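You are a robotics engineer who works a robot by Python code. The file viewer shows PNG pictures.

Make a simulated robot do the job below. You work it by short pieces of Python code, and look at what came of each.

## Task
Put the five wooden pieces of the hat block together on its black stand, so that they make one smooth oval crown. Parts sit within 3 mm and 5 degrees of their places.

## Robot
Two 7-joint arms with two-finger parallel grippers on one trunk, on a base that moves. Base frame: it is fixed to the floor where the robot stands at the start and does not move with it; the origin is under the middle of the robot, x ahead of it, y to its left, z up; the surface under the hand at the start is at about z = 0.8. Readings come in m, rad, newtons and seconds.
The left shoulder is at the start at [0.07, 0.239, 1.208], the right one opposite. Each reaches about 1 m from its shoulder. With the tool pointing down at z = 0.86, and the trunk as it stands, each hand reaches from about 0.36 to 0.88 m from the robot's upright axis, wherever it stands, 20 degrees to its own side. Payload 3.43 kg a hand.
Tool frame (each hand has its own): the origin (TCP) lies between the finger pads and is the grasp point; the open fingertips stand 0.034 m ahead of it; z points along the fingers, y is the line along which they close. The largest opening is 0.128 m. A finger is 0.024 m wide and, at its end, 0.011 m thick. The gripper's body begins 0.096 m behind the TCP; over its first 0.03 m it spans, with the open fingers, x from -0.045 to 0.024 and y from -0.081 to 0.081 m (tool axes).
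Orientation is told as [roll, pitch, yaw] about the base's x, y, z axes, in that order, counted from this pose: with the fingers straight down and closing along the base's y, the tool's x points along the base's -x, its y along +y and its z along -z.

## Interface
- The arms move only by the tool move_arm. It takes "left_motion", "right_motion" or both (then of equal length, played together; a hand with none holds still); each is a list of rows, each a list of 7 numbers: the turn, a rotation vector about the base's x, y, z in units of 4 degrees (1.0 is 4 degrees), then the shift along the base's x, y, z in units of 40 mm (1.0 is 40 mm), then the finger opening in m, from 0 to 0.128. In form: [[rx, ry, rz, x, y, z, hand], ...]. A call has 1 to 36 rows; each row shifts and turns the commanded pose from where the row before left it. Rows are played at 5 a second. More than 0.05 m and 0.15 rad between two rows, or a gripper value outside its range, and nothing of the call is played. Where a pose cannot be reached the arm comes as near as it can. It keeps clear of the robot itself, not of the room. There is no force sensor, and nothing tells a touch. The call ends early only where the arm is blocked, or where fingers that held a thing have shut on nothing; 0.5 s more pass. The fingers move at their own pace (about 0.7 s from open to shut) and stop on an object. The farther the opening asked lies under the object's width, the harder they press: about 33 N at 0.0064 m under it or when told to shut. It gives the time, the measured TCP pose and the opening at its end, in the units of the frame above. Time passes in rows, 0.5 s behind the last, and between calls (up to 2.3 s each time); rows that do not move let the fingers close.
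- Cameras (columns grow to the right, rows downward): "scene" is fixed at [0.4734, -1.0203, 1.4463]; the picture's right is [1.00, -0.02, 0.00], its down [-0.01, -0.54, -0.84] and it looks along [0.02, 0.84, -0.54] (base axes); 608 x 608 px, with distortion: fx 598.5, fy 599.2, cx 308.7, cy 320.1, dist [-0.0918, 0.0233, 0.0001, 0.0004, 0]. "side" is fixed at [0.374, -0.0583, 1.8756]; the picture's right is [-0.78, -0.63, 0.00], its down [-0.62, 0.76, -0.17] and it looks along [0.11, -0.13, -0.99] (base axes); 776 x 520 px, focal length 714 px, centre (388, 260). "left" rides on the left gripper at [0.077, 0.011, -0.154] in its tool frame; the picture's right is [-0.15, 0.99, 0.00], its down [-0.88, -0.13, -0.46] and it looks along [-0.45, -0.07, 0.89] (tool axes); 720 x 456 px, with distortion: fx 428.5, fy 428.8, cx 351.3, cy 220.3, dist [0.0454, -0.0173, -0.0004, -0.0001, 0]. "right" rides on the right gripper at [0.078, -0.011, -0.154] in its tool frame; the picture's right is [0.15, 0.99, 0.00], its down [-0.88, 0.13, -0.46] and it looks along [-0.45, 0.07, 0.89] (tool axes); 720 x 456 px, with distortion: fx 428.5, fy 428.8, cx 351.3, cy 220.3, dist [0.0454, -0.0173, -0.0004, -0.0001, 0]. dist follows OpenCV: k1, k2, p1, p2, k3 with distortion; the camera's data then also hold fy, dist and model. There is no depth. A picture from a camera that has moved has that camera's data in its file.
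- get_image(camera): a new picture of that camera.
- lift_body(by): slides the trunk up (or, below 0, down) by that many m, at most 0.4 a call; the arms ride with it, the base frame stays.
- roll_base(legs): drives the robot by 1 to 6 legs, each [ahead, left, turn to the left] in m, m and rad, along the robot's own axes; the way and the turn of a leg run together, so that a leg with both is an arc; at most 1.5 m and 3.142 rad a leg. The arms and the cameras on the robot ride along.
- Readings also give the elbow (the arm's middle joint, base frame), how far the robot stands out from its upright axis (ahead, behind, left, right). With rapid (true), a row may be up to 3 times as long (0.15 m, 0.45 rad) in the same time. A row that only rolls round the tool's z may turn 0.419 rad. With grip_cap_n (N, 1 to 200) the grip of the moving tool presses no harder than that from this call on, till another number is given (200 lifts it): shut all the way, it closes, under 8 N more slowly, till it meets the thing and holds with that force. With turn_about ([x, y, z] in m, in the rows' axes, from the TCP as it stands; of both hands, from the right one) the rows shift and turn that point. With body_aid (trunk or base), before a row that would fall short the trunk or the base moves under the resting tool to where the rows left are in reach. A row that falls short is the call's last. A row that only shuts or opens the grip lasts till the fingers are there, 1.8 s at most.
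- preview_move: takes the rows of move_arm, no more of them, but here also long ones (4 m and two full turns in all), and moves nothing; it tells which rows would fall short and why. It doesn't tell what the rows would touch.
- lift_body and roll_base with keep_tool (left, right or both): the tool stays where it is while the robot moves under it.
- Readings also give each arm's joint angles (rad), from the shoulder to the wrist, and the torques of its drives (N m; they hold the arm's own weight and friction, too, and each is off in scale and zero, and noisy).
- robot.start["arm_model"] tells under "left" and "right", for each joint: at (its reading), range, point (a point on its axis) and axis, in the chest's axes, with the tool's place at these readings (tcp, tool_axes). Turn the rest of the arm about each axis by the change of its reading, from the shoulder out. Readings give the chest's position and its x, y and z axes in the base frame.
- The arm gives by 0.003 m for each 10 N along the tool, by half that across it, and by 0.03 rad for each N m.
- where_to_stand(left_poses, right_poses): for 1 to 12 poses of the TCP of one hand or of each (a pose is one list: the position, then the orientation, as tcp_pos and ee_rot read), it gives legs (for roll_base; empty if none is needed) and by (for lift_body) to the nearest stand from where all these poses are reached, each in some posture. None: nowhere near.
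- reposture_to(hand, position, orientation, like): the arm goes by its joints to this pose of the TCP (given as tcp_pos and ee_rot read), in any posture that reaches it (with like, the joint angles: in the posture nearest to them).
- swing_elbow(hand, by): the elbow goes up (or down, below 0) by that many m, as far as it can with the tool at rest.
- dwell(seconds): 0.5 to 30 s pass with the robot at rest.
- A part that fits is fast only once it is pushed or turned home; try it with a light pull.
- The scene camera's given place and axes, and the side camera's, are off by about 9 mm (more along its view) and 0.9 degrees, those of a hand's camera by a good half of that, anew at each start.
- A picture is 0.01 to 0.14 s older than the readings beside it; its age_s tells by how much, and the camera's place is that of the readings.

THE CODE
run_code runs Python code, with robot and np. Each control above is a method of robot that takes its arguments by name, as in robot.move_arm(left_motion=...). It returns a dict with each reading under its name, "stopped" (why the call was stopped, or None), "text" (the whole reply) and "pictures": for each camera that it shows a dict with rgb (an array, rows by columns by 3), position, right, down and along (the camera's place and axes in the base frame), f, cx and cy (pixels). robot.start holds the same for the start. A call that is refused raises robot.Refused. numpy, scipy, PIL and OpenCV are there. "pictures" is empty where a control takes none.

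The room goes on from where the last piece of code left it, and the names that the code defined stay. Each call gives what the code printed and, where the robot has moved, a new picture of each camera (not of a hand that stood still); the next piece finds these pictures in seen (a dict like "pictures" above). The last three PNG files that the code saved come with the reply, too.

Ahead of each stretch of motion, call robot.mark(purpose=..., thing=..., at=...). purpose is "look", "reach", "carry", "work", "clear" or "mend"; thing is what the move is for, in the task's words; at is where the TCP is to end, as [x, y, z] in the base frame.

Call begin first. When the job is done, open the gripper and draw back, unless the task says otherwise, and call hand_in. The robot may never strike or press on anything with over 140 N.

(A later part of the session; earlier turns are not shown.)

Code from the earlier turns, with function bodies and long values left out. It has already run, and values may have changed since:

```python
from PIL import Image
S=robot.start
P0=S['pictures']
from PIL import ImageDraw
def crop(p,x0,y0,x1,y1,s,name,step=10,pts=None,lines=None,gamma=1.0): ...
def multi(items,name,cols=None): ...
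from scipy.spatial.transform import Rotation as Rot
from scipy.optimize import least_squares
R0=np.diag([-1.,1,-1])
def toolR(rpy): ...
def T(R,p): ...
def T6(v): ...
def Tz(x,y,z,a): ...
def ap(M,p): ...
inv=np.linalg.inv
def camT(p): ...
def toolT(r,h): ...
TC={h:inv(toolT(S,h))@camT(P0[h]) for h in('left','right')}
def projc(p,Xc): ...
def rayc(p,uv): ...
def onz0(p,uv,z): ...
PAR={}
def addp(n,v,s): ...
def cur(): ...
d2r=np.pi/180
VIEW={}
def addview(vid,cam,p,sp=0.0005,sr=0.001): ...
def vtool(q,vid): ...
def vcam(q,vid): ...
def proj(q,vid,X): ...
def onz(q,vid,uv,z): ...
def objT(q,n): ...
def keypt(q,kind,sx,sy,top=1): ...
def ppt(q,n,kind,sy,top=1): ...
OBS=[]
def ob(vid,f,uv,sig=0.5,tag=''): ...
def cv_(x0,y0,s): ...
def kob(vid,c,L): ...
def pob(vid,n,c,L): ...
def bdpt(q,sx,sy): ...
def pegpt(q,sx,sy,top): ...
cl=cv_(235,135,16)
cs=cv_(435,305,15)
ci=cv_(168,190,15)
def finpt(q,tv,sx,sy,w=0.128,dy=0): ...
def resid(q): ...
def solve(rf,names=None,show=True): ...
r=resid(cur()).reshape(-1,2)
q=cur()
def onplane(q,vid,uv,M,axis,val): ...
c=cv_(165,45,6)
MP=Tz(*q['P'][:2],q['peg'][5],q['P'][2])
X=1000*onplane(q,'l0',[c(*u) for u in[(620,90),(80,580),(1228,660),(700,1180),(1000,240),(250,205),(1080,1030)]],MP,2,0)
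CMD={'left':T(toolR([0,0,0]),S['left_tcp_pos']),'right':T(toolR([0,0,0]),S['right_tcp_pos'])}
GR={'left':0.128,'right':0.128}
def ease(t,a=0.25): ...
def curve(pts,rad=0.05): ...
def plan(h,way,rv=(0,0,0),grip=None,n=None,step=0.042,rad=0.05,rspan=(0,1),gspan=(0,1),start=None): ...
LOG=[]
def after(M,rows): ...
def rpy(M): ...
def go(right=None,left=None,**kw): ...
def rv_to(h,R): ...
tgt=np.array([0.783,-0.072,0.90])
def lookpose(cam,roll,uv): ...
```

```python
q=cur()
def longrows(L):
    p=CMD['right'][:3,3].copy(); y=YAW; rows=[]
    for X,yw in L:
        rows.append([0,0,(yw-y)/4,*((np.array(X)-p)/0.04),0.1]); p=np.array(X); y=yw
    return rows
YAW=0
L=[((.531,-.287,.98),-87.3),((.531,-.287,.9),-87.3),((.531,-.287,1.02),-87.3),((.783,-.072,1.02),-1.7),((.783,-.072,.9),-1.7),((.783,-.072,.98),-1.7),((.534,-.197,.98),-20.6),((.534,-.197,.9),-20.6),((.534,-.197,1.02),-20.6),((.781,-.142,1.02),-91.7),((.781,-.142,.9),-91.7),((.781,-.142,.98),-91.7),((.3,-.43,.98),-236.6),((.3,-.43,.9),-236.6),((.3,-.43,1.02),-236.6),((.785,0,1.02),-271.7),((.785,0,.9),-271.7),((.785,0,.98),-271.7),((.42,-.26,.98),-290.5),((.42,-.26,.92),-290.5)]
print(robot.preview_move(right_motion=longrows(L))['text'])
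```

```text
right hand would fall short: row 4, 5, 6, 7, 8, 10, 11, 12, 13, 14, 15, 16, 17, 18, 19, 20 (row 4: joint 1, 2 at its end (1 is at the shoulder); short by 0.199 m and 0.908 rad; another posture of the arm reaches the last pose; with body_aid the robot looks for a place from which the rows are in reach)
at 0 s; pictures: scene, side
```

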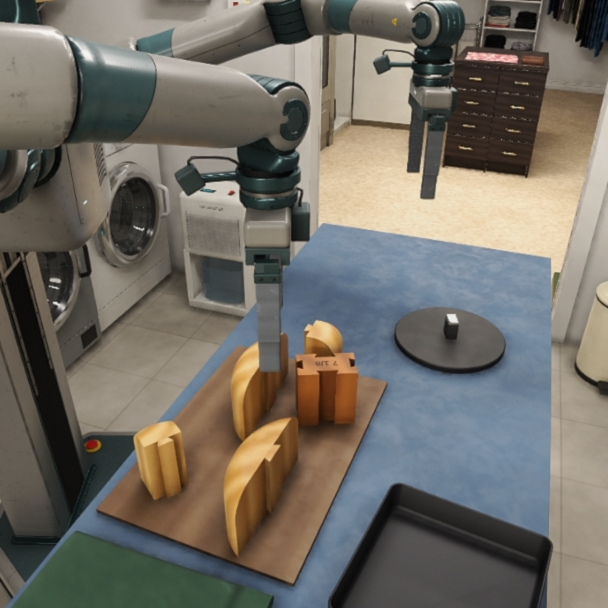

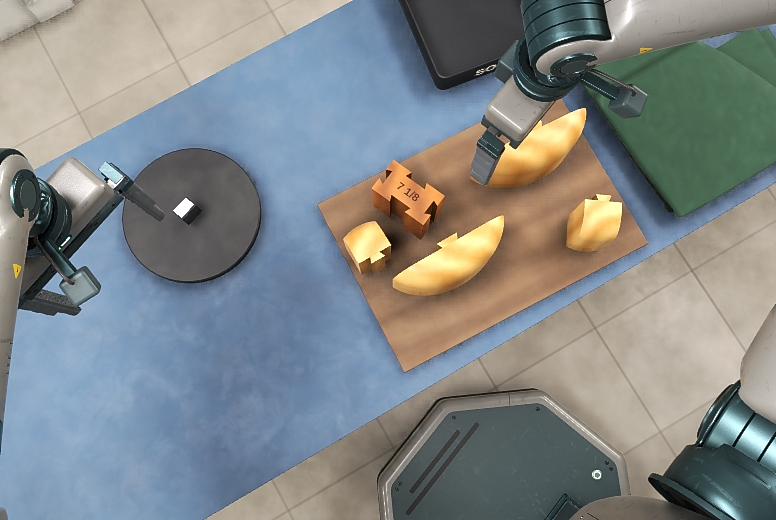

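```python
AM=S['arm_model']
def fk(h,j,full=False):
    m=AM[h]; M=np.eye(4); pts=[]
    for a,p,d in zip(m['axis'],m['point'],np.array(j)-m['at']):
        pts.append(ap(M,p)); a=np.array(a)/np.linalg.norm(a)
        R=Rot.from_rotvec(a*d).as_matrix(); M=M@T(R,np.array(p)-R@p)
    E=M@T(np.array(m['tool_axes']).T,m['tcp'])
    return (E,np.array(pts)) if full else E
CH=T(np.array(S['chest axes']).T,S['chest position'])
def ik(h,M,j0,ch=CH,w=0.01):
    G=inv(ch)@M; rg=np.array(AM[h]['range']); j0=np.clip(j0,rg[:,0]+.031,rg[:,1]-.031)
    def F(j):
        E=fk(h,j); return np.r_[E[:3,3]-G[:3,3],0.3*Rot.from_matrix(E[:3,:3]@G[:3,:3].T).as_rotvec(),w*(j-j0)]
    o=least_squares(F,j0,bounds=(rg[:,0]+.03,rg[:,1]-.03)); return o.x,np.linalg.norm(o.fun[:6])
def follow(j,ch,L,h='right',p=None,y=0):
    p=CMD[h][:3,3].copy() if p is None else np.array(p)
    for X,yw in L:
        for t in np.linspace(0,1,6)[1:]:
            j,e=ik(h,T(toolR([0,0,(y+(yw-y)*t)*d2r]),p+(np.array(X)-p)*t),j,ch)
        p=np.array(X); y=yw; print(X,yw,np.round(j,2),round(e,4),np.round(ap(ch,fk(h,j,True)[1][3]),2))
L2=L+[((.42,-.26,1.04),-290.5),((.737,-.07,1.04),-271.7),((.43,-.463,.92),-114.4),((.83,-.073,1.04),-271.7),((.83,-.073,.94),-271.7)]
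print('as is'); follow(np.array(S['right_joint angles']),CH,L2[:6])
print('other shoulder'); follow(np.array([1.9,.8,-1.9,1.9,-1.3,1.4,-1]),CH,L2,p=L[0][0],y=-87.3)
print(robot.where_to_stand(right_poses=[[*X,0,0,((yw+180)%360-180)*d2r] for X,yw in [L2[i] for i in(1,3,7,9,13,15,19,22,23,24)]])['text'])
```

```text
as is
(0.531, -0.287, 0.98) -87.3 [-0.82  2.51  0.49  2.04 -1.18  0.85 -0.69] 0.0002 [ 0.35 -0.48  1.43]
(0.531, -0.287, 0.9) -87.3 [-0.99  2.54  0.47  2.02 -1.36  0.74 -0.57] 0.0001 [ 0.39 -0.47  1.38]
(0.531, -0.287, 1.02) -87.3 [-0.77  2.48  0.55  2.03 -1.13  0.96 -0.72] 0.0001 [ 0.33 -0.49  1.44]
(0.783, -0.072, 1.02) -1.7 [-1.12  2.54  1.05  1.65 -1.25  0.99 -2.2 ] 0.1691 [ 0.41 -0.46  1.35]
(0.783, -0.072, 0.9) -1.7 [-1.12  2.54  0.85  1.73 -1.29  0.76 -2.17] 0.2033 [ 0.41 -0.46  1.35]
(0.783, -0.072, 0.98) -1.7 [-1.12  2.54  0.98  1.68 -1.26  0.91 -2.19] 0.1779 [ 0.41 -0.46  1.35]
other shoulder
(0.531, -0.287, 0.98) -87.3 [ 1.89  0.92 -1.97  2.04 -1.46  1.35 -0.55] 0.0 [ 0.34 -0.56  1.28]
(0.531, -0.287, 0.9) -87.3 [ 1.76  0.9  -2.03  2.02 -1.6   1.24 -0.52] 0.0 [ 0.36 -0.56  1.25]
(0.531, -0.287, 1.02) -87.3 [ 1.95  0.92 -1.94  2.03 -1.39  1.42 -0.56] 0.0 [ 0.34 -0.56  1.3 ]
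(0.783, -0.072, 1.02) -1.7 [ 1.71  0.11 -1.77  0.78 -1.34  1.54 -2.45] 0.0009 [ 0.5  -0.25  1.26]
(0.783, -0.072, 0.9) -1.7 [ 1.55  0.09 -1.82  0.76 -1.4   1.39 -2.46] 0.0 [ 0.5  -0.25  1.19]
(0.783, -0.072, 0.98) -1.7 [ 1.66  0.11 -1.79  0.79 -1.36  1.49 -2.45] 0.0 [ 0.5  -0.25  1.24]
(0.534, -0.197, 0.98) -20.6 [ 1.81  0.73 -1.86  2.03 -1.47  1.38 -1.52] 0.0002 [ 0.4  -0.5   1.28]
(0.534, -0.197, 0.9) -20.6 [ 1.68  0.71 -1.93  2.01 -1.62  1.28 -1.49] 0.0 [ 0.41 -0.5   1.23]
(0.534, -0.197, 1.02) -20.6 [ 1.87  0.73 -1.83  2.02 -1.4   1.43 -1.54] 0.0 [ 0.4 -0.5  1.3]
(0.781, -0.142, 1.02) -91.7 [ 1.75  0.24 -1.86  0.9  -1.28  1.49 -0.92] 0.0003 [ 0.49 -0.31  1.27]
(0.781, -0.142, 0.9) -91.7 [ 1.6   0.23 -1.9   0.88 -1.34  1.34 -0.92] 0.0 [ 0.49 -0.31  1.21]
(0.781, -0.142, 0.98) -91.7 [ 1.7   0.24 -1.88  0.91 -1.3   1.44 -0.92] 0.0 [ 0.49 -0.31  1.25]
(0.3, -0.43, 0.98) -236.6 [ 2.09  1.67 -2.02  2.48 -1.51  1.65  1.82] 0.0176 [ 0.07 -0.67  1.19]
(0.3, -0.43, 0.9) -236.6 [ 1.94  1.66 -2.2   2.48 -1.77  1.44  1.84] 0.0111 [ 0.07 -0.67  1.19]
(0.3, -0.43, 1.02) -236.6 [ 2.16  1.66 -1.93  2.48 -1.39  1.75  1.84] 0.0147 [ 0.07 -0.67  1.19]
(0.785, 0, 1.02) -271.7 [ 1.7  -0.08 -1.83  0.57 -1.28  1.54  2.23] 0.0019 [ 0.49 -0.17  1.26]
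(0.785, 0, 0.9) -271.7 [ 1.54 -0.11 -1.87  0.51 -1.32  1.4   2.2 ] 0.0001 [ 0.49 -0.16  1.19]
(0.785, 0, 0.98) -271.7 [ 1.65 -0.09 -1.84  0.56 -1.29  1.49  2.22] 0.0 [ 0.49 -0.17  1.23]
(0.42, -0.26, 0.98) -290.5 [ 2.34  0.8  -2.54  2.28 -1.27  0.97  2.97] 0.0406 [ 0.31 -0.53  1.4 ]
(0.42, -0.26, 0.92) -290.5 [ 2.17  0.82 -2.54  2.24 -1.38  0.92  2.97] 0.0525 [ 0.34 -0.54  1.36]
(0.42, -0.26, 1.04) -290.5 [ 2.49  0.77 -2.54  2.31 -1.14  1.02  2.97] 0.0249 [ 0.28 -0.52  1.45]
(0.737, -0.07, 1.04) -271.7 [ 1.97  0.12 -2.24  1.08 -0.9   1.27  2.32] 0.0005 [ 0.47 -0.27  1.36]
(0.43, -0.463, 0.92) -114.4 [ 2.18  1.38 -2.42  2.16 -1.62  1.31 -0.41] 0.0005 [ 0.17 -0.66  1.25]
(0.83, -0.073, 1.04) -271.7 [ 1.72 -0.13 -2.18  0.24 -0.93  1.56  1.92] 0.0106 [ 0.49 -0.16  1.25]
(0.83, -0.073, 0.94) -271.7 [ 1.57 -0.15 -2.2   0.17 -0.95  1.46  1.89] 0.0084 [ 0.49 -0.15  1.19]
legs: [[0.15, 0.225, 0.0]]
by: 0.0
at 0 s; pictures: scene, side
```

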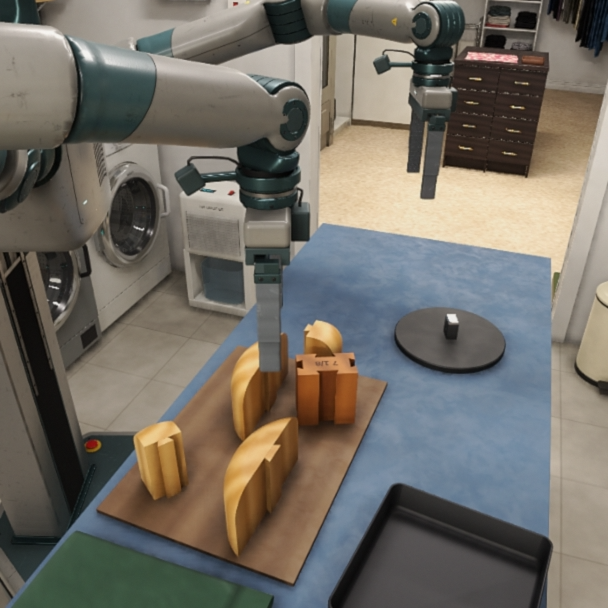

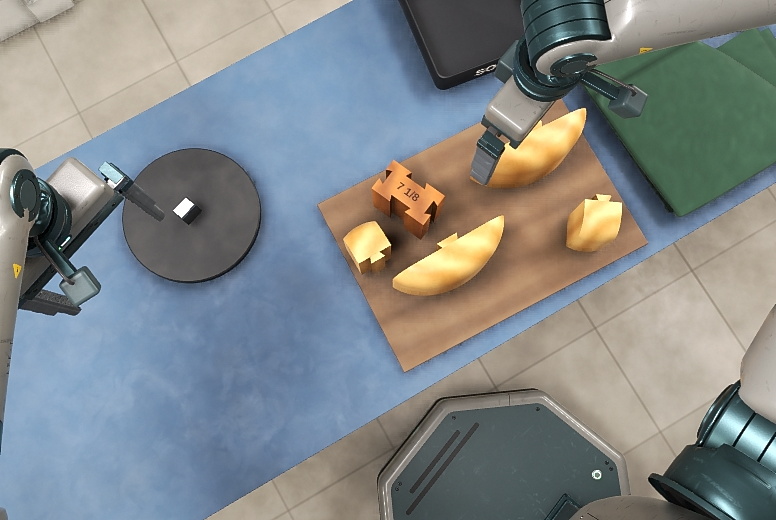

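```python
q=cur()
print('table edge',onz(q,'si0',[(660,251),(441,380),(205,519)],0.8))
print('table corner',onz(q,'sc0',[(322,224),(551,258)],0.8))
def tri(q,L):
    A=np.zeros((3,3));b=np.zeros(3)
    for vid,uv in L:
        M=vcam(q,vid); d=M[:3,:3]@rayc(VIEW[vid]['p'],[uv])[0]; d/=np.linalg.norm(d); Pm=np.eye(3)-np.outer(d,d); A+=Pm; b+=Pm@M[:3,3]
    return np.linalg.solve(A,b)
for z in(0.2,0.3): print('base',z,onz(q,'si0',[(378,478),(439,398),(535,389),(624,456),(384,519)],z)[:,:2].ravel(), onz(q,'sc0',[(135,433),(85,433)],z)[:,:2].ravel())
print('floor things',onz(q,'sc0',[(190,306),(245,316),(172,270),(100,335),(63,366)],0)[:,:2])
L3=[((.531,-.287,.98),-87.3),((.531,-.287,.9),-87.3),((.783,-.072,1.02),-1.7),((.783,-.072,.9),-1.7),((.534,-.197,.9),-20.6),((.781,-.142,1.02),-91.7),((.781,-.142,.9),-91.7),((.3,-.43,.98),-236.6),((.3,-.43,.9),-236.6),((.785,0,1.02),-271.7),((.785,0,.9),-271.7),((.42,-.26,.92),-110.5),((.737,-.07,1.04),-91.7),((.43,-.463,.92),-114.4),((.83,-.073,1.04),-271.7),((.83,-.073,.94),-271.7)]
for b in[(.13,.31,0),(.10,.26,.2)]:
    B=Tz(b[0],b[1],0,b[2]); print(b); follow(np.array(S['right_joint angles']),B@CH,L3,p=ap(B,CMD['right'][:3,3]),y=b[2]/d2r)
```

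```text
table edge [[ 0.1909 -0.482   0.8   ]
 [ 0.3295 -0.1181  0.8   ]
 [ 0.4699  0.2504  0.8   ]]
table corner [[0.5626 0.49   0.8   ]
 [1.1227 0.2844 0.8   ]]
base 0.2 [ 0.2779  0.1109  0.2815 -0.115   0.1227 -0.2707 -0.1236 -0.2786  0.2116  0.1707] [ 0.0035  0.3213 -0.1493  0.3214]
base 0.3 [ 0.2838  0.1006  0.2871 -0.1118  0.1378 -0.2581 -0.0937 -0.2656  0.2214  0.1569] [ 0.0416  0.2142 -0.099   0.2144]
floor things [[ 0.0019  1.3929]
 [ 0.2657  1.3013]
 [-0.1435  1.7574]
 [-0.3595  1.1532]
 [-0.4523  0.9284]]
(0.13, 0.31, 0)
(0.531, -0.287, 0.98) -87.3 [-0.33  1.39  0.51  1.96 -1.66  1.8  -1.32] 0.0002 [ 0.21 -0.35  1.14]
(0.531, -0.287, 0.9) -87.3 [-0.36  1.35  0.36  1.94 -1.77  1.64 -1.34] 0.0 [ 0.2  -0.35  1.12]
(0.783, -0.072, 1.02) -1.7 [-1.05  2.36  0.82  1.52 -1.17  1.25 -2.57] 0.0003 [ 0.49 -0.21  1.35]
(0.783, -0.072, 0.9) -1.7 [-1.12  2.49  0.53  1.51 -1.06  0.89 -2.62] 0.0002 [ 0.53 -0.17  1.33]
(0.534, -0.197, 0.9) -20.6 [-0.48  2.11 -0.18  2.13 -1.46  0.73 -2.18] 0.0003 [ 0.33 -0.3   1.38]
(0.781, -0.142, 1.02) -91.7 [-0.84  2.54  0.25  1.44 -0.73  0.98 -1.38] 0.0002 [ 0.49 -0.17  1.42]
(0.781, -0.142, 0.9) -91.7 [-1.05  2.54  0.26  1.43 -0.77  0.79 -1.36] 0.0 [ 0.53 -0.17  1.36]
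(0.3, -0.43, 0.98) -236.6 [-0.15  2.39 -1.3   1.88 -0.07  0.5  -0.32] 0.0002 [ 0.25 -0.24  1.49]
(0.3, -0.43, 0.9) -236.6 [-0.22  2.24 -1.26  1.86 -0.08  0.36 -0.31] 0.0 [ 0.26 -0.29  1.44]
(0.785, 0, 1.02) -271.7 [-0.98  2.54  0.68  1.57 -1.03  1.11  2.22] 0.0009 [ 0.52 -0.16  1.39]
(0.785, 0, 0.9) -271.7 [-1.12  2.54  0.61  1.62 -1.15  0.88  2.28] 0.0162 [ 0.54 -0.16  1.34]
(0.42, -0.26, 0.92) -110.5 [ 0.05  2.14 -0.81  2.24 -1.48  0.67 -0.84] 0.001 [ 0.21 -0.3   1.42]
(0.737, -0.07, 1.04) -91.7 [-0.76  2.49  0.39  1.7  -0.91  1.   -1.08] 0.0003 [ 0.46 -0.18  1.44]
(0.43, -0.463, 0.92) -114.4 [ 0.08  2.02 -0.92  1.6  -0.98  0.83 -1.59] 0.0003 [ 0.21 -0.33  1.37]
(0.83, -0.073, 1.04) -271.7 [-1.    2.54  0.62  1.31 -0.92  1.19  1.94] 0.001 [ 0.52 -0.16  1.38]
(0.83, -0.073, 0.94) -271.7 [-1.12  2.54  0.58  1.35 -0.97  1.    1.98] 0.006 [ 0.54 -0.16  1.34]
(0.1, 0.26, 0.2)
(0.531, -0.287, 0.98) -87.3 [-0.64  1.18  0.99  2.07 -1.71  1.98 -1.24] 0.0002 [ 0.23 -0.37  1.09]
(0.531, -0.287, 0.9) -87.3 [-0.68  1.12  0.82  2.05 -1.84  1.81 -1.28] 0.0 [ 0.21 -0.37  1.06]
(0.783, -0.072, 1.02) -1.7 [-1.    2.15  0.83  1.62 -1.27  1.33 -2.43] 0.0003 [ 0.51 -0.25  1.33]
(0.783, -0.072, 0.9) -1.7 [-1.12  2.22  0.64  1.61 -1.28  1.02 -2.43] 0.0001 [ 0.54 -0.23  1.3 ]
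(0.534, -0.197, 0.9) -20.6 [-0.81  1.31  0.74  2.23 -1.77  1.62 -2.11] 0.0002 [ 0.25 -0.38  1.13]
(0.781, -0.142, 1.02) -91.7 [-0.95  2.06  0.79  1.55 -1.29  1.36 -1.01] 0.0001 [ 0.48 -0.28  1.32]
(0.781, -0.142, 0.9) -91.7 [-1.12  2.1   0.67  1.54 -1.3   1.08 -1.01] 0.0001 [ 0.51 -0.27  1.29]
(0.3, -0.43, 0.98) -236.6 [-1.12  0.71  1.59  2.   -1.76  1.98  0.71] 0.0083 [ 0.01 -0.31  1.08]
(0.3, -0.43, 0.9) -236.6 [-1.07  0.66  1.41  1.98 -1.88  1.86  0.67] 0.0 [ 0.   -0.3   1.05]
(0.785, 0, 1.02) -271.7 [-1.12  2.23  1.02  1.65 -1.31  1.37  2.43] 0.0003 [ 0.54 -0.22  1.32]
(0.785, 0, 0.9) -271.7 [-1.12  2.37  0.61  1.64 -1.23  0.95  2.4 ] 0.0001 [ 0.57 -0.18  1.32]
(0.42, -0.26, 0.92) -110.5 [ 0.1   2.26 -1.1   2.35 -1.58  0.46 -0.68] 0.0012 [ 0.28 -0.3   1.46]
(0.737, -0.07, 1.04) -91.7 [-0.61  2.4   0.19  1.78 -0.92  0.96 -0.99] 0.0003 [ 0.48 -0.2   1.45]
(0.43, -0.463, 0.92) -114.4 [ 0.33  2.14 -1.33  1.74 -0.92  0.69 -1.58] 0.0004 [ 0.23 -0.34  1.4 ]
(0.83, -0.073, 1.04) -271.7 [-0.8   2.54  0.2   1.41 -0.68  1.02  1.89] 0.0007 [ 0.54 -0.14  1.43]
(0.83, -0.073, 0.94) -271.7 [-0.97  2.53  0.21  1.42 -0.71  0.84  1.91] 0.0 [ 0.57 -0.13  1.38]
at 0 s; pictures: none, as the robot has not moved
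```

```python
robot.mark(purpose='reach',thing='centre piece of the hat block',at=[0.531,-0.287,0.90])
r=robot.roll_base(legs=[[0.08,0.21,0.0]])
print(r['text']); R1=r; print(list(r['pictures']))
CH1=T(np.array(r['chest axes']).T,r['chest position'])
follow(np.array([1.3,1.1,-1.3,1.9,-1.5,1.5,-1]),CH1,[((.531,-.287,1.0),-87.3)]+L3,p=(.531,-.287,1.0),y=-87.3)
```

```text
clock: 2.5
left_tcp_pos: [0.7922, 0.2284, 1.1135]
left_ee_rot: [0.001, 0.0, 0.001]
left_gripper_width: 0.1282
left_joint angles: [1.916, 0.152, -1.824, 1.107, -1.18, 1.553, -2.232]
left_joint torques: [26.22, 0.78, 5.57, -3.36, -0.11, 0.12, -0.36]
left_elbow: [0.555, 0.4749, 1.3449]
right_tcp_pos: [0.5336, -0.1931, 1.0676]
right_ee_rot: [0.004, 0.0, 0.0]
right_gripper_width: 0.1277
right_joint angles: [-0.517, 2.051, 0.543, 2.175, -1.241, 1.316, -2.334]
right_joint torques: [14.13, 16.44, 7.08, -4.77, 0.11, 0.0, -0.01]
right_elbow: [0.2801, -0.4058, 1.3755]
trunk travel left (down, up): [-0.688, 0.252]
robot x, y, heading: [0.083, 0.2057, 0.006]
stands out: [0.766, 0.299, 0.353, 0.701]
chest position: [0.0854, 0.2018, 1.2074]
chest axes: [[1.0, 0.0011, -0.0038], [-0.001, 1.0, 0.0021], [0.0038, -0.0021, 1.0]]
[]
(0.531, -0.287, 1.0) -87.3 [ 1.36  1.44 -1.26  2.06 -1.55  1.68 -1.  ] 0.0 [ 0.24 -0.46  1.2 ]
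(0.531, -0.287, 0.98) -87.3 [ 1.33  1.44 -1.28  2.06 -1.57  1.63 -1.  ] 0.0 [ 0.24 -0.46  1.2 ]
(0.531, -0.287, 0.9) -87.3 [ 1.21  1.43 -1.37  2.04 -1.69  1.45 -1.  ] 0.0 [ 0.24 -0.45  1.18]
(0.783, -0.072, 1.02) -1.7 [ 1.53  0.65 -1.37  1.38 -1.64  1.74 -2.39] 0.0003 [ 0.51 -0.27  1.2 ]
(0.783, -0.072, 0.9) -1.7 [ 1.37  0.65 -1.42  1.37 -1.73  1.57 -2.4 ] 0.0 [ 0.51 -0.27  1.14]
(0.534, -0.197, 0.9) -20.6 [ 1.25  1.28 -1.41  2.17 -1.73  1.5  -1.89] 0.0001 [ 0.3  -0.44  1.16]
(0.781, -0.142, 1.02) -91.7 [ 1.52  0.74 -1.34  1.35 -1.65  1.75 -0.95] 0.0001 [ 0.49 -0.3   1.2 ]
(0.781, -0.142, 0.9) -91.7 [ 1.35  0.74 -1.38  1.34 -1.74  1.57 -0.96] 0.0 [ 0.48 -0.3   1.14]
(0.3, -0.43, 0.98) -236.6 [ 1.3   2.11 -1.43  2.17 -1.51  1.42  1.05] 0.0001 [-0.03 -0.42  1.26]
(0.3, -0.43, 0.9) -236.6 [ 1.29  2.07 -1.66  2.15 -1.64  1.22  1.09] 0.0 [-0.02 -0.43  1.25]
(0.785, 0, 1.02) -271.7 [ 1.59  0.54 -1.47  1.37 -1.58  1.68  2.43] 0.0003 [ 0.54 -0.23  1.22]
(0.785, 0, 0.9) -271.7 [ 1.43  0.53 -1.53  1.36 -1.68  1.52  2.43] 0.0 [ 0.53 -0.22  1.16]
(0.42, -0.26, 0.92) -110.5 [ 1.43  1.63 -1.61  2.38 -1.7   1.44 -0.45] 0.0005 [ 0.16 -0.47  1.21]
(0.737, -0.07, 1.04) -91.7 [ 1.65  0.73 -1.51  1.57 -1.51  1.69 -0.7 ] 0.0002 [ 0.49 -0.3   1.24]
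(0.43, -0.463, 0.92) -114.4 [ 1.49  1.78 -1.65  1.87 -1.6   1.41 -1.05] 0.0001 [ 0.1  -0.46  1.21]
(0.83, -0.073, 1.04) -271.7 [ 1.67  0.55 -1.57  1.13 -1.52  1.65  2.18] 0.0003 [ 0.53 -0.23  1.25]
(0.83, -0.073, 0.94) -271.7 [ 1.54  0.55 -1.6   1.14 -1.58  1.52  2.19] 0.0 [ 0.53 -0.23  1.19]
at 2 s; pictures: scene, right, left, side
```

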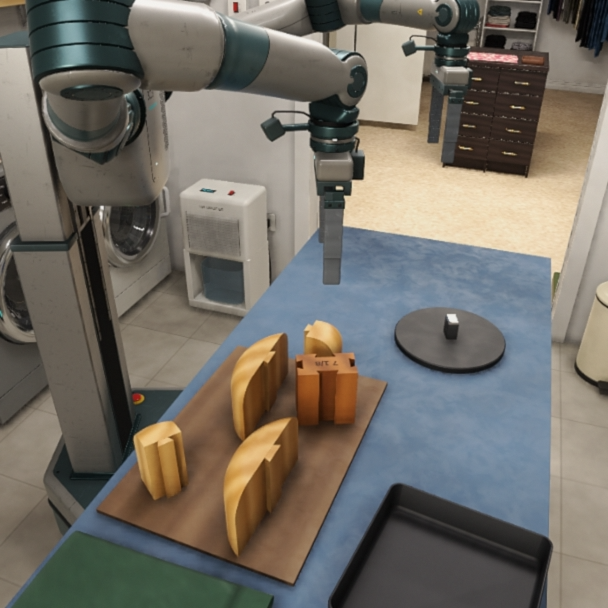

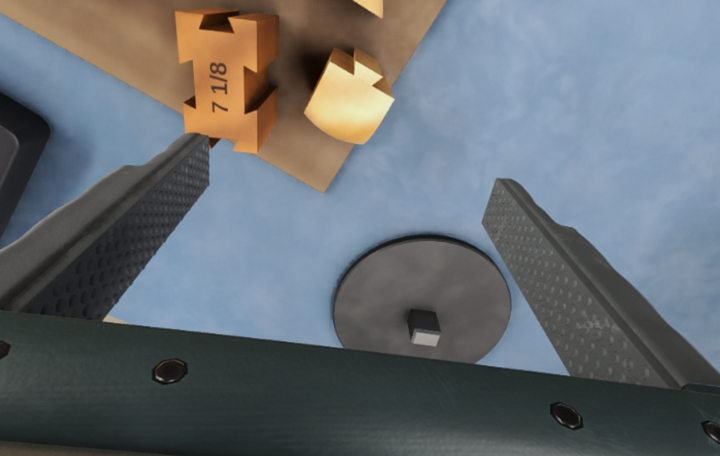

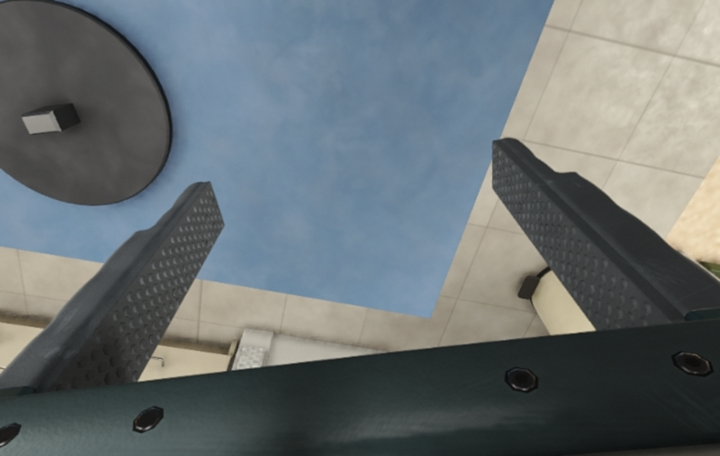

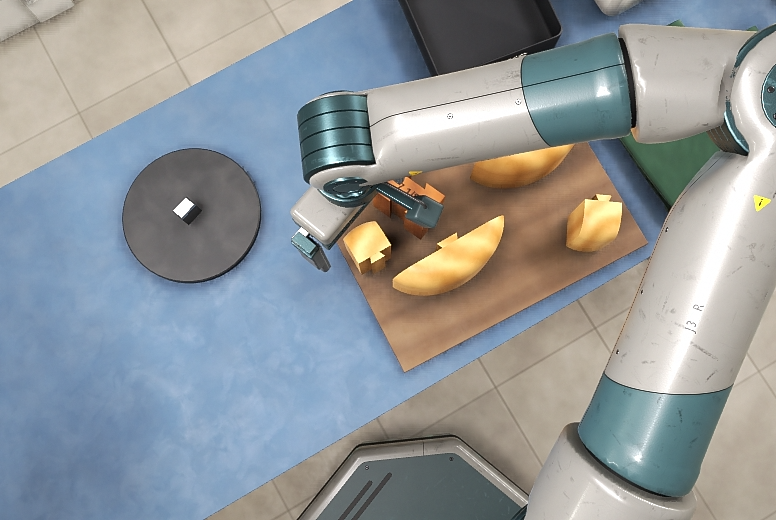

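```python
SEEN={0:P0,1:dict(seen)}; READ={0:S,1:R1}
for h in('left','right'):
    M=camT(seen[h])@inv(TC[h]); print(h,M[:3,3],rpy(M))
robot.mark(purpose='reach',thing='centre piece of the hat block',at=[0.531,-0.287,1.0])
try:
    r=robot.reposture_to(hand='right',position=[0.531,-0.287,1.0],orientation=[0,0,-87.3*d2r],like=[1.36,1.44,-1.26,2.06,-1.55,1.68,-1.0])
    print(r['text']); READ[2]=r
except robot.Refused as e: print('refused',e)
```

```text
left [0.7927 0.2297 1.1134] [ 0.0022 -0.0007  0.0002]
right [ 0.536  -0.1927  1.0674] [0.0037 0.0006 0.0001]
clock: 8.6
left_tcp_pos: [0.7924, 0.2292, 1.1128]
left_ee_rot: [0.001, 0.0, 0.001]
left_gripper_width: 0.1282
left_joint angles: [1.916, 0.154, -1.824, 1.107, -1.18, 1.553, -2.234]
left_joint torques: [26.26, -0.44, 5.96, -3.26, -0.08, 0.12, -0.32]
left_elbow: [0.5576, 0.4764, 1.3438]
right_tcp_pos: [0.5316, -0.2872, 0.9989]
right_ee_rot: [-0.002, 0.0, -1.524]
right_gripper_width: 0.1277
right_joint angles: [1.274, 1.436, -1.154, 2.073, -1.548, 1.698, -0.986]
right_joint torques: [13.43, 7.64, 8.1, -1.93, 0.08, 0.18, 0.02]
right_elbow: [0.238, -0.4564, 1.1993]
trunk travel left (down, up): [-0.688, 0.252]
robot x, y, heading: [0.083, 0.2057, 0.006]
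stands out: [0.767, 0.299, 0.354, 0.738]
chest position: [0.0856, 0.202, 1.2073]
chest axes: [[1.0, 0.0012, -0.0039], [-0.0012, 1.0, 0.0019], [0.0039, -0.0019, 1.0]]
at 9 s; pictures: scene, right, side
```

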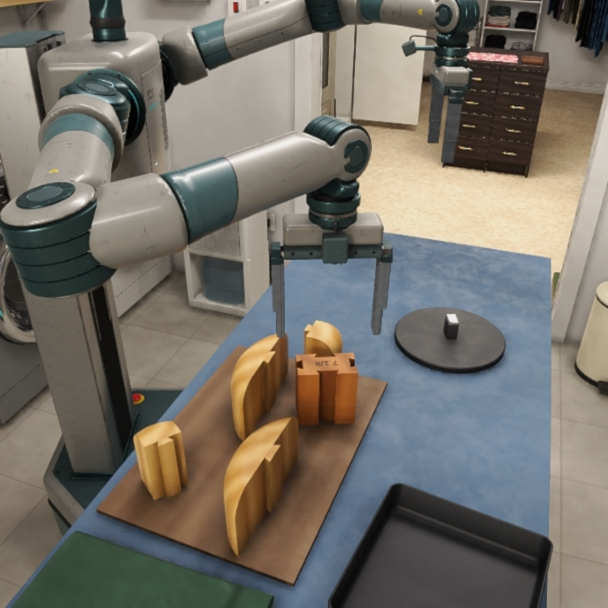

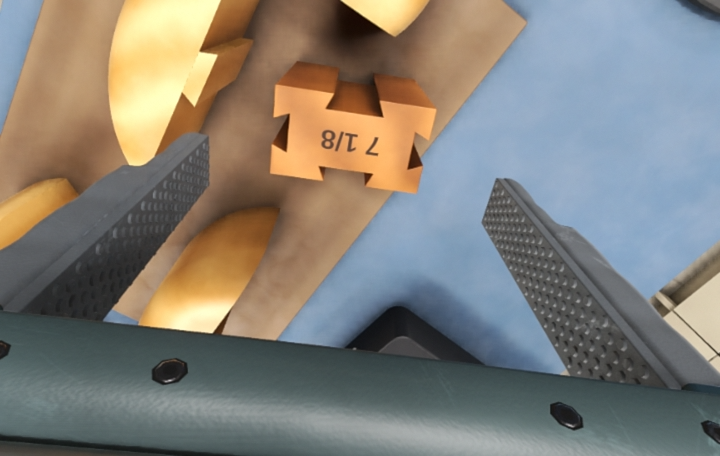

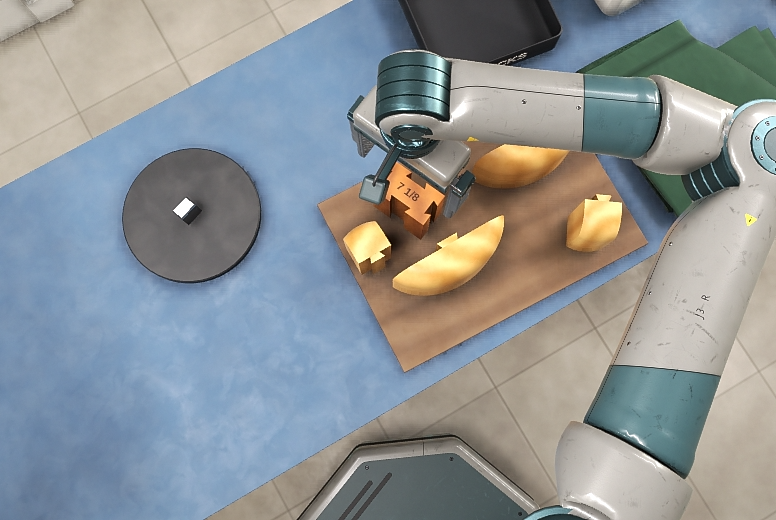

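```python
SEEN[2]=dict(seen)
CMD['right']=T(toolR([0,0,-87.3*d2r]),[0.531,-0.287,1.0]); CMD['left']=T(toolR([0.001,0,0.001]),[0.7924,0.2291,1.1133])
M=camT(seen['right'])@inv(TC['right']); print(M[:3,3],rpy(M))
from scipy.ndimage import map_coordinates, gaussian_filter1d
def avgT(Ms,w=None):
    return T(Rot.from_matrix([m[:3,:3] for m in Ms]).mean(w).as_matrix(),np.average([m[:3,3] for m in Ms],0,w))
def vtool(q,vid): return VIEW[vid]['tool']@T6(q['v_'+vid])
addp('dome',[.098,.076],.003); addp('tS',[.0122,.0161,.0087],.002); addp('tE',[.0074,.0111,.0087,.026],.002); addp('sr',.1045,.003)
for c in('scene','side','left','right'): addp('bias_'+c,0,0.3)
def seg(a,b,n,m=0.12):
    t=np.linspace(m,1-m,n)[:,None]; a=np.array(a,float); b=np.array(b,float); d=(b-a)/np.linalg.norm(b-a)
    return np.c_[a+(b-a)*t,np.tile(d,(n,1))]
def keypoly(q):
    hl,hw,sm,si,sd,em,ei,ed=q['key']
    a=[(hl-ed,ei),(hl,em),(hl,hw),(sm,hw),(si,hw-sd)]; a=a+[(-x,y) for x,y in a[::-1]]; return np.array(a+[(-x,-y) for x,y in a])
SH={}
def shape(q,k,dense=False):
    deps={'K':('key','H'),'S':('dome','tS','H'),'E':('dome','tE','H'),'P':('peg','sr'),'bd':('bd',)}[k]
    ck=(k,dense)+tuple(np.concatenate([q[d] for d in deps]))
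    if ck in SH: return SH[ck]
    if len(SH)>300: SH.clear()
    H=q['H'][0]; E=[]
    sg=(lambda a,b,n,m=.12:seg(a,b,4*n,0)) if dense else seg
    if k=='K':
        p=keypoly(q); ns=[3,6,10,3,10,3,10,6,3,7]*2
        for i in range(20):
            a,b=p[i],p[(i+1)%20]; m=.25 if ns[i]==3 else .12
            E+=[sg([*a,H],[*b,H],ns[i],m),sg([*a,0],[*b,0],ns[i]//2,.25),sg([*a,0],[*a,H],12,.06)]
    if k in'SE':
        t=q['t'+k]; p=[(0,-t[0]),(t[2],-t[1]),(t[2],t[1]),(0,t[0])]; a,b=q['dome']
        for i in range(3): E.append(sg([*p[i],H],[*p[i+1],H],[4,10,4][i],[.25,.12,.25][i]))
        if dense:
            for i in range(3): E.append(sg([*p[i],0],[*p[i+1],0],[4,10,4][i]))
        for i in range(4): E.append(sg([*p[i],0 if dense else .012],[*p[i],H],12,.06))
        if k=='S':
            w=a*np.sqrt(1-(.026/b)**2); ax,ay,o=b,a,.026
            for s in(-1,1): E+=[sg([0,s*t[0],H],[0,s*.055,H],14,.06),sg([0,s*t[0],0],[0,s*w,0],10),sg([0,s*w,0],[0,s*w,.066],10)]
        else:
            w=t[3]; ax,ay,o=a,b,.045; xe=o-a*np.sqrt(1-(w/b)**2)
            for s in(-1,1): E+=[sg([0,s*t[0],H],[0,s*w,H],7),sg([0,s*t[0],0],[0,s*w,0],4),sg([0,s*w,0],[0,s*w,H],14,.06),sg([0,s*w,0],[xe,s*w,0],7),sg([xe,s*w,0],[xe,s*w,.066],8),sg([0,s*w,H],[-.014,s*w,H],5)]
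        th=np.linspace(-1,1,(40 if k=='S' else 10)*(4 if dense else 1))*np.arcsin(w/ay)*(1 if dense else .95)
        tg=np.c_[ax*np.sin(th),ay*np.cos(th),0*th]; tg/=np.linalg.norm(tg,axis=1)[:,None]
        E.append(np.c_[o-ax*np.cos(th),ay*np.sin(th),0*th,tg])
    if k=='P':
        g=q['peg']; cs=[(1,1),(-1,1),(-1,-1),(1,-1)]
        for i in range(4):
            a,b=np.array(cs[i]),np.array(cs[(i+1)%4])
            E+=[sg([*(a*g[:2]),g[2]],[*(b*g[:2]),g[2]],7,.2),sg([*(a*g[3:5]),g[5]],[*(b*g[3:5]),g[5]],5,.2),sg([*(a*g[3:5]),g[5]],[*(a*g[3:5]),g[2]-.006],6,.2)]
        th=np.linspace(0,2*np.pi,400 if dense else 80,endpoint=False); R=q['sr'][0]
        E.append(np.c_[R*np.cos(th),R*np.sin(th),0*th+g[5],-np.sin(th),np.cos(th),0*th])
    if k=='bd':
        cs=np.array([(1,1),(-1,1),(-1,-1),(1,-1)])*q['bd'][3:5]
        for i in range(4): E.append(sg([*cs[i],0],[*cs[(i+1)%4],0],30,.02))
    SH[ck]=(np.vstack(E),np.concatenate([[i]*len(e) for i,e in enumerate(E)])); return SH[ck]
KIND={'K':'K','A':'S','B':'S','C':'E','D':'E','P':'P','bd':'bd'}
def pose(q,vid,n):
    if n=='P': return Tz(q['P'][0],q['P'][1],0,q['P'][2])
    if n=='bd': return objT(q,'bd')
    return specT(q,VIEW[vid]['st'][n],n)
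BASE={}
def specT(q,s,n):
    if s[0]=='board': return objT(q,s[1])
    if s[0]=='stand': v=q[s[1]]; return Tz(v[0],v[1],q['peg'][5],v[2])
    if s[0]=='free': return BASE[s[1]]@T6(q[s[1]])
    if s[0]=='hand': return vtool(q,s[2])@BASE[s[1]]@T6(q[s[1]])
def inside(q,k,X,m):
    x,y,z=X[...,0],X[...,1],X[...,2]; H=q['H'][0]; ay=np.abs(y)
    if k=='P': g=q['peg']; return ((np.abs(x)<g[0]+m)&(ay<g[1]+m)&(z<g[2]+m))
    if k=='bd': return np.zeros(x.shape,bool)
    zi=(z>-m)&(z<H+m)
    if k=='K':
        hl,hw,sm,si,sd,em,ei,ed=q['key']; ax=np.abs(x)
        return zi&(ax<hl+m)&(ay<hw+m)&~((ay>hw-sd+m)&(ax<sm+(hw-ay)*(si-sm)/sd-m))&~((ax>hl-ed+m)&(ay<em+(hl-ax)*(ei-em)/ed-m))
    t=q['t'+k]; a,b=q['dome']; e=.03*(1-np.sqrt(np.clip(1-(np.clip(z-H+.03,0,1)/.03)**2,0,1)))-m
    tong=(x>-.001)&(x<t[2]+m)&(ay<t[0]+x*(t[1]-t[0])/t[2]+m)
    if k=='S': body=(x<m)&(((x-.026)/(b-e))**2+(y/(a-e))**2<1)
    else: body=(x<m)&(ay<t[3]+m)&(((x-.045)/(a-e))**2+(y/(b-e))**2<1)
    return zi&(tong|body)
def ingrip(X,w,own):
    x,y,z=X[...,0],np.abs(X[...,1]),X[...,2]
    f=(np.abs(x)<.0155)&(y>w/2-.0012)&(y<w/2+.022)&(z<.037)&(z>-.1)
    b=(x>-.048)&(x<.027)&(y<.084)&(z<-.09)&(z>-.15)
    if not own: b|=((np.hypot(x,y)<.055)&(z<-.14)&(z>-.3))|((np.abs(x-.08)<.03)&(y<.04)&(np.abs(z+.165)<.03))
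    return f|b
STEPS=np.r_[np.arange(.001,.02,.0008),np.arange(.02,.2,.002),np.arange(.2,.5,.005)]
def visible(q,vid,X):
    v=VIEW[vid]; C=vcam(q,vid); d=C[:3,3]-X; L=np.linalg.norm(d,axis=1); d=d/L[:,None]
    Xc=ap(inv(C),X); uv=projc(v['p'],Xc); h,w=v['p']['rgb'].shape[:2]
    ok=(Xc[:,2]>.03)&(np.abs(Xc[:,0]/Xc[:,2])<1)&(np.abs(Xc[:,1]/Xc[:,2])<.7)&(uv[:,0]>5)&(uv[:,0]<w-5)&(uv[:,1]>5)&(uv[:,1]<h-5)
    i=np.where(ok)[0]; Q=X[i,None]+d[i,None]*np.minimum(STEPS[None,:],L[i,None]-.02)[...,None]; hit=np.zeros(len(i),bool)
    for n in list(v['st'])+['P']: hit|=inside(q,KIND[n],ap(inv(pose(q,vid,n)),Q),-.00012).any(1)
    for hh,(M,wd) in v['hands'].items(): hit|=ingrip(ap(inv(M),Q),wd,hh==v['cam']).any(1)
    ok[i[hit]]=False; return ok,uv
def match(vid,rng=3.0,objs=None,thr=5):
    q=cur(); v=VIEW[vid]; img=v['p']['rgb'].astype(float); out={}; names=list(v['st'])+['P','bd']
    DU=[];DI=[];DT=[]
    for j,n in enumerate(names):
        E,ids=shape(q,KIND[n],True); M=pose(q,vid,n); X=ap(M,E[:,:3]); ok,uv=visible(q,vid,X); DU.append(uv[ok]); DI.append(ids[ok]+1000*j)
    DU=np.vstack(DU); DI=np.concatenate(DI); v['dense']=DU
    for j,n in enumerate(names):
        if (objs and n not in objs) or n in v.get('skip',()): continue
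        E,ids=shape(q,KIND[n]); M=pose(q,vid,n); X=ap(M,E[:,:3]); ok,uv=visible(q,vid,X)
        t=proj(q,vid,X+1e-3*E[:,3:]@M[:3,:3].T)-uv; tl=np.linalg.norm(t,axis=1); t/=tl[:,None]+1e-12; nr=np.c_[-t[:,1],t[:,0]]
        ok&=tl>.12; rec=[]; s=np.arange(-rng-2,rng+2.01,.25)
        for i in np.where(ok)[0]:
            dd=DU[DI!=ids[i]+1000*j]-uv[i]
            if ((np.abs(dd@nr[i])<3.2)&(np.abs(dd@t[i])<2)).any(): continue
            G=uv[i]+s[:,None,None]*nr[i]+np.array([-1,0,1])[None,:,None]*t[i]-.5
            pr=np.stack([map_coordinates(img[...,c],[G[...,1],G[...,0]],order=1,mode='nearest').mean(1) for c in range(3)],1)
            g=np.linalg.norm(gaussian_filter1d(pr,2.5,axis=0,order=1),axis=1)*4
            k=8+np.argmax(g[8:-8])
            if k in(8,len(s)-9) or g[k]<thr or max(g[k-8],g[k+8])>.6*g[k]: continue
            o=s[k]+.25*.5*(g[k-1]-g[k+1])/(g[k-1]-2*g[k]+g[k+1])
            l1,l0=pr[k+7].mean(),pr[k-7].mean()
            rec.append([i,*(uv[i]+o*nr[i]),*nr[i],(l1-l0)/(l1+l0+1),np.hypot(.3,3/g[k])*(1.5 if n in('bd',) or (n=='P' and ids[i]==12) else 1)])
        if rec: out[n]=np.array(rec)
    v['m']=out; return {n:len(a) for n,a in out.items()}
def eres(q,vid,raw=False):
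    v=VIEW[vid]; Ci=inv(vcam(q,vid)); R={}
    for n,a in v['m'].items():
        X=shape(q,KIND[n])[0][a[:,0].astype(int),:3]
        e=((projc(v['p'],ap(Ci@pose(q,vid,n),X))-a[:,1:3])*a[:,3:5]).sum(1)-q['bias_'+v['cam']][0]*a[:,5]
        if not raw: e=e/a[:,6]; e=np.sign(e)*np.sqrt(np.log1p(e*e))*v.get('w',.7)
        R[n]=e
    return R
USE=[]
def allres(q): return np.concatenate([resid(q)]+[e for vid in USE for e in eres(q,vid).values()])
def report(vids=None):
    q=cur()
    for vid in vids or USE: print(vid,{n:(len(e),round(float(np.median(np.abs(e))),2)) for n,e in eres(q,vid,True).items()})
def overlay(vid,x0,y0,x1,y1,s,name,gamma=1.0):
    q=cur(); v=VIEW[vid]; crop(v['p'],x0,y0,x1,y1,s,name,gamma=gamma,step=20); im=Image.open(name); d=ImageDraw.Draw(im)
    for n in list(v['st'])+['P','bd']:
        ok,uv=visible(q,vid,ap(pose(q,vid,n),shape(q,KIND[n],True)[0][:,:3]))
        for u,w in uv[ok]: X,Y=(u-x0)*s,(w-y0)*s; d.rectangle([X-.5,Y-.5,X+.5,Y+.5],fill=(0,255,0))
    for a in v.get('m',{}).values():
        for u,w in a[:,1:3]: X,Y=(u-x0)*s,(w-y0)*s; d.ellipse([X-1.5,Y-1.5,X+1.5,Y+1.5],fill=(0,0,255))
    im.save(name)
ST={n:('board',n) for n in'KABCD'}
PRE={'scene':'sc','side':'si','left':'l','right':'r'}
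def snap(k,cams,cmd=None):
    pics=SEEN[k]; rd=READ[k]; hands={}
    for h in('left','right'):
        Ms=[toolT(rd,h)]
        if h in cams: Ms.append(camT(pics[h])@inv(TC[h]))
        hands[h]=(avgT(Ms),rd[h+'_gripper_width'])
    for c in cams:
        vid=PRE[c]+str(k); addview(vid,c,pics[c],.0005,.0008); VIEW[vid].update(hands=hands,st={n:(s+('r%d'%k,) if s[0]=='hand' else s) for n,s in ST.items()})
        if c in hands: VIEW[vid]['tool']=hands[c][0]
snap(0,['scene','side','left','right']); snap(1,['left','right','scene']); snap(2,['right','scene'])
OBS_ALL=list(OBS); solve(resid,show=False)
OBS[:]=[o for o in OBS_ALL if o[4].startswith('fin')]
for n in'ABCD': PAR.pop('s'+n)
USE[:]=['sc0','si0','l0','r0','l1','r1','r2']
import time; t0=time.time()
for rng in(4,2):
    for vid in USE: match(vid,rng)
    solve(allres,show=(rng==2))
report(); print(time.time()-t0)
overlay('r2',100,0,460,220,4,'a.png'); overlay('r1',160,0,520,360,3,'b.png'); crop(seen['right'],170,10,290,130,9,'c.png')
```

```text
[ 0.5311 -0.2884  1.0008] [-0.0012  0.0015 -1.5245]
rms 0.39889071207114146
rms 0.44886664070173027
cam_scene [ 0.0052 -0.0035  0.0037  0.002   0.007  -0.008 ] +- [0.0014 0.0015 0.0017 0.0015 0.0015 0.0012]
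cam_side [ 0.003  -0.0048  0.0014  0.0062 -0.008  -0.0003] +- [0.0016 0.0019 0.0016 0.0018 0.0015 0.0015]
cam_left [ 0.0011 -0.0012  0.0014 -0.0094 -0.0048  0.0021] +- [0.0005 0.0005 0.001  0.0018 0.0021 0.0017]
cam_right [-0.0004  0.0019  0.0053 -0.0015 -0.0007 -0.0035] +- [0.0003 0.0004 0.0009 0.0009 0.0009 0.0013]
v_l0 [ 0.0006 -0.0006 -0.0001  0.0004  0.0003  0.0001] +- [0.0004 0.0004 0.0004 0.0007 0.0008 0.0008]
v_r0 [ 0.0004  0.0004 -0.0008 -0.0007 -0.0002 -0.0003] +- [0.0004 0.0004 0.0003 0.0007 0.0007 0.0006]
zb [0.8082] +- [0.001]
H [0.0997] +- [0.0003]
key [0.0448 0.0259 0.0128 0.0166 0.009  0.0077 0.0116 0.0089] +- [0.0001 0.0001 0.0001 0.0001 0.0001 0.0001 0.0002 0.0001]
K [ 0.5303 -0.2867  0.0501] +- [0.0003 0.0003 0.0015]
A [ 0.4487 -0.4711 -0.4232] +- [0.0017 0.0009 0.0127]
B [ 0.4392 -0.2663 -0.3596] +- [0.0017 0.0007 0.0078]
C [ 0.5099 -0.1887  2.7873] +- [0.0018 0.0007 0.0175]
D [ 0.3005 -0.4522 -0.98  ] +- [0.8195 0.5732 1.    ]
P [ 0.7813 -0.0714  1.5378] +- [0.0006 0.0004 0.0097]
peg [0.0132 0.0082 0.8531 0.0149 0.0098 0.813 ] +- [0.0001 0.0001 0.001  0.0002 0.0002 0.0011]
bd [ 0.4281 -0.342  -0.4041  0.1443  0.2095] +- [0.0004 0.0004 0.0015 0.0003 0.0004]
fin [0.0117 0.0339 0.0009] +- [0.0001 0.0007 0.0002]
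dome [0.098 0.076] +- [0.003 0.003]
tS [0.0121 0.016  0.0087] +- [0.0009 0.0002 0.0018]
tE [0.0071 0.0108 0.0086 0.026 ] +- [0.0009 0.0004 0.0018 0.002 ]
sr [0.1059] +- [0.0002]
bias_scene [0.0639] +- [0.1265]
bias_side [0.1805] +- [0.1179]
bias_left [-0.0178] +- [0.2052]
bias_right [0.2031] +- [0.0871]
v_l1 [-0.0004  0.0003  0.0001 -0.0002 -0.0004 -0.0003] +- [0.0004 0.0004 0.0005 0.0007 0.0008 0.0008]
v_r1 [-0.0004 -0.0002  0.0003  0.0004  0.0001 -0.    ] +- [0.0003 0.0003 0.0003 0.0007 0.0007 0.0006]
v_r2 [0.0001 0.0002 0.0004 0.0002 0.0002 0.0002] +- [0.0004 0.0003 0.0003 0.0007 0.0007 0.0007]
rms 0.36325006706420654
sc0 {'K': (99, 0.11), 'A': (7, 0.05), 'C': (3, 0.09), 'D': (1, 0.0), 'P': (103, 0.27), 'bd': (61, 0.06)}
si0 {'K': (100, 0.05), 'B': (8, 0.1), 'C': (6, 0.1), 'P': (64, 0.15), 'bd': (72, 0.08)}
l0 {'P': (95, 0.1), 'bd': (4, 0.1)}
r0 {'K': (148, 0.09), 'A': (11, 0.03), 'B': (18, 0.03), 'C': (6, 0.06), 'P': (14, 0.12), 'bd': (42, 0.09)}
l1 {'P': (76, 0.11)}
r1 {'K': (146, 0.09), 'C': (13, 0.04), 'P': (35, 0.17), 'bd': (27, 0.09)}
r2 {'K': (164, 0.07), 'B': (15, 0.04), 'P': (1, 0.14), 'bd': (14, 0.07)}
9.31507682800293
at 9 s; pictures: a.png, b.png, c.png
```

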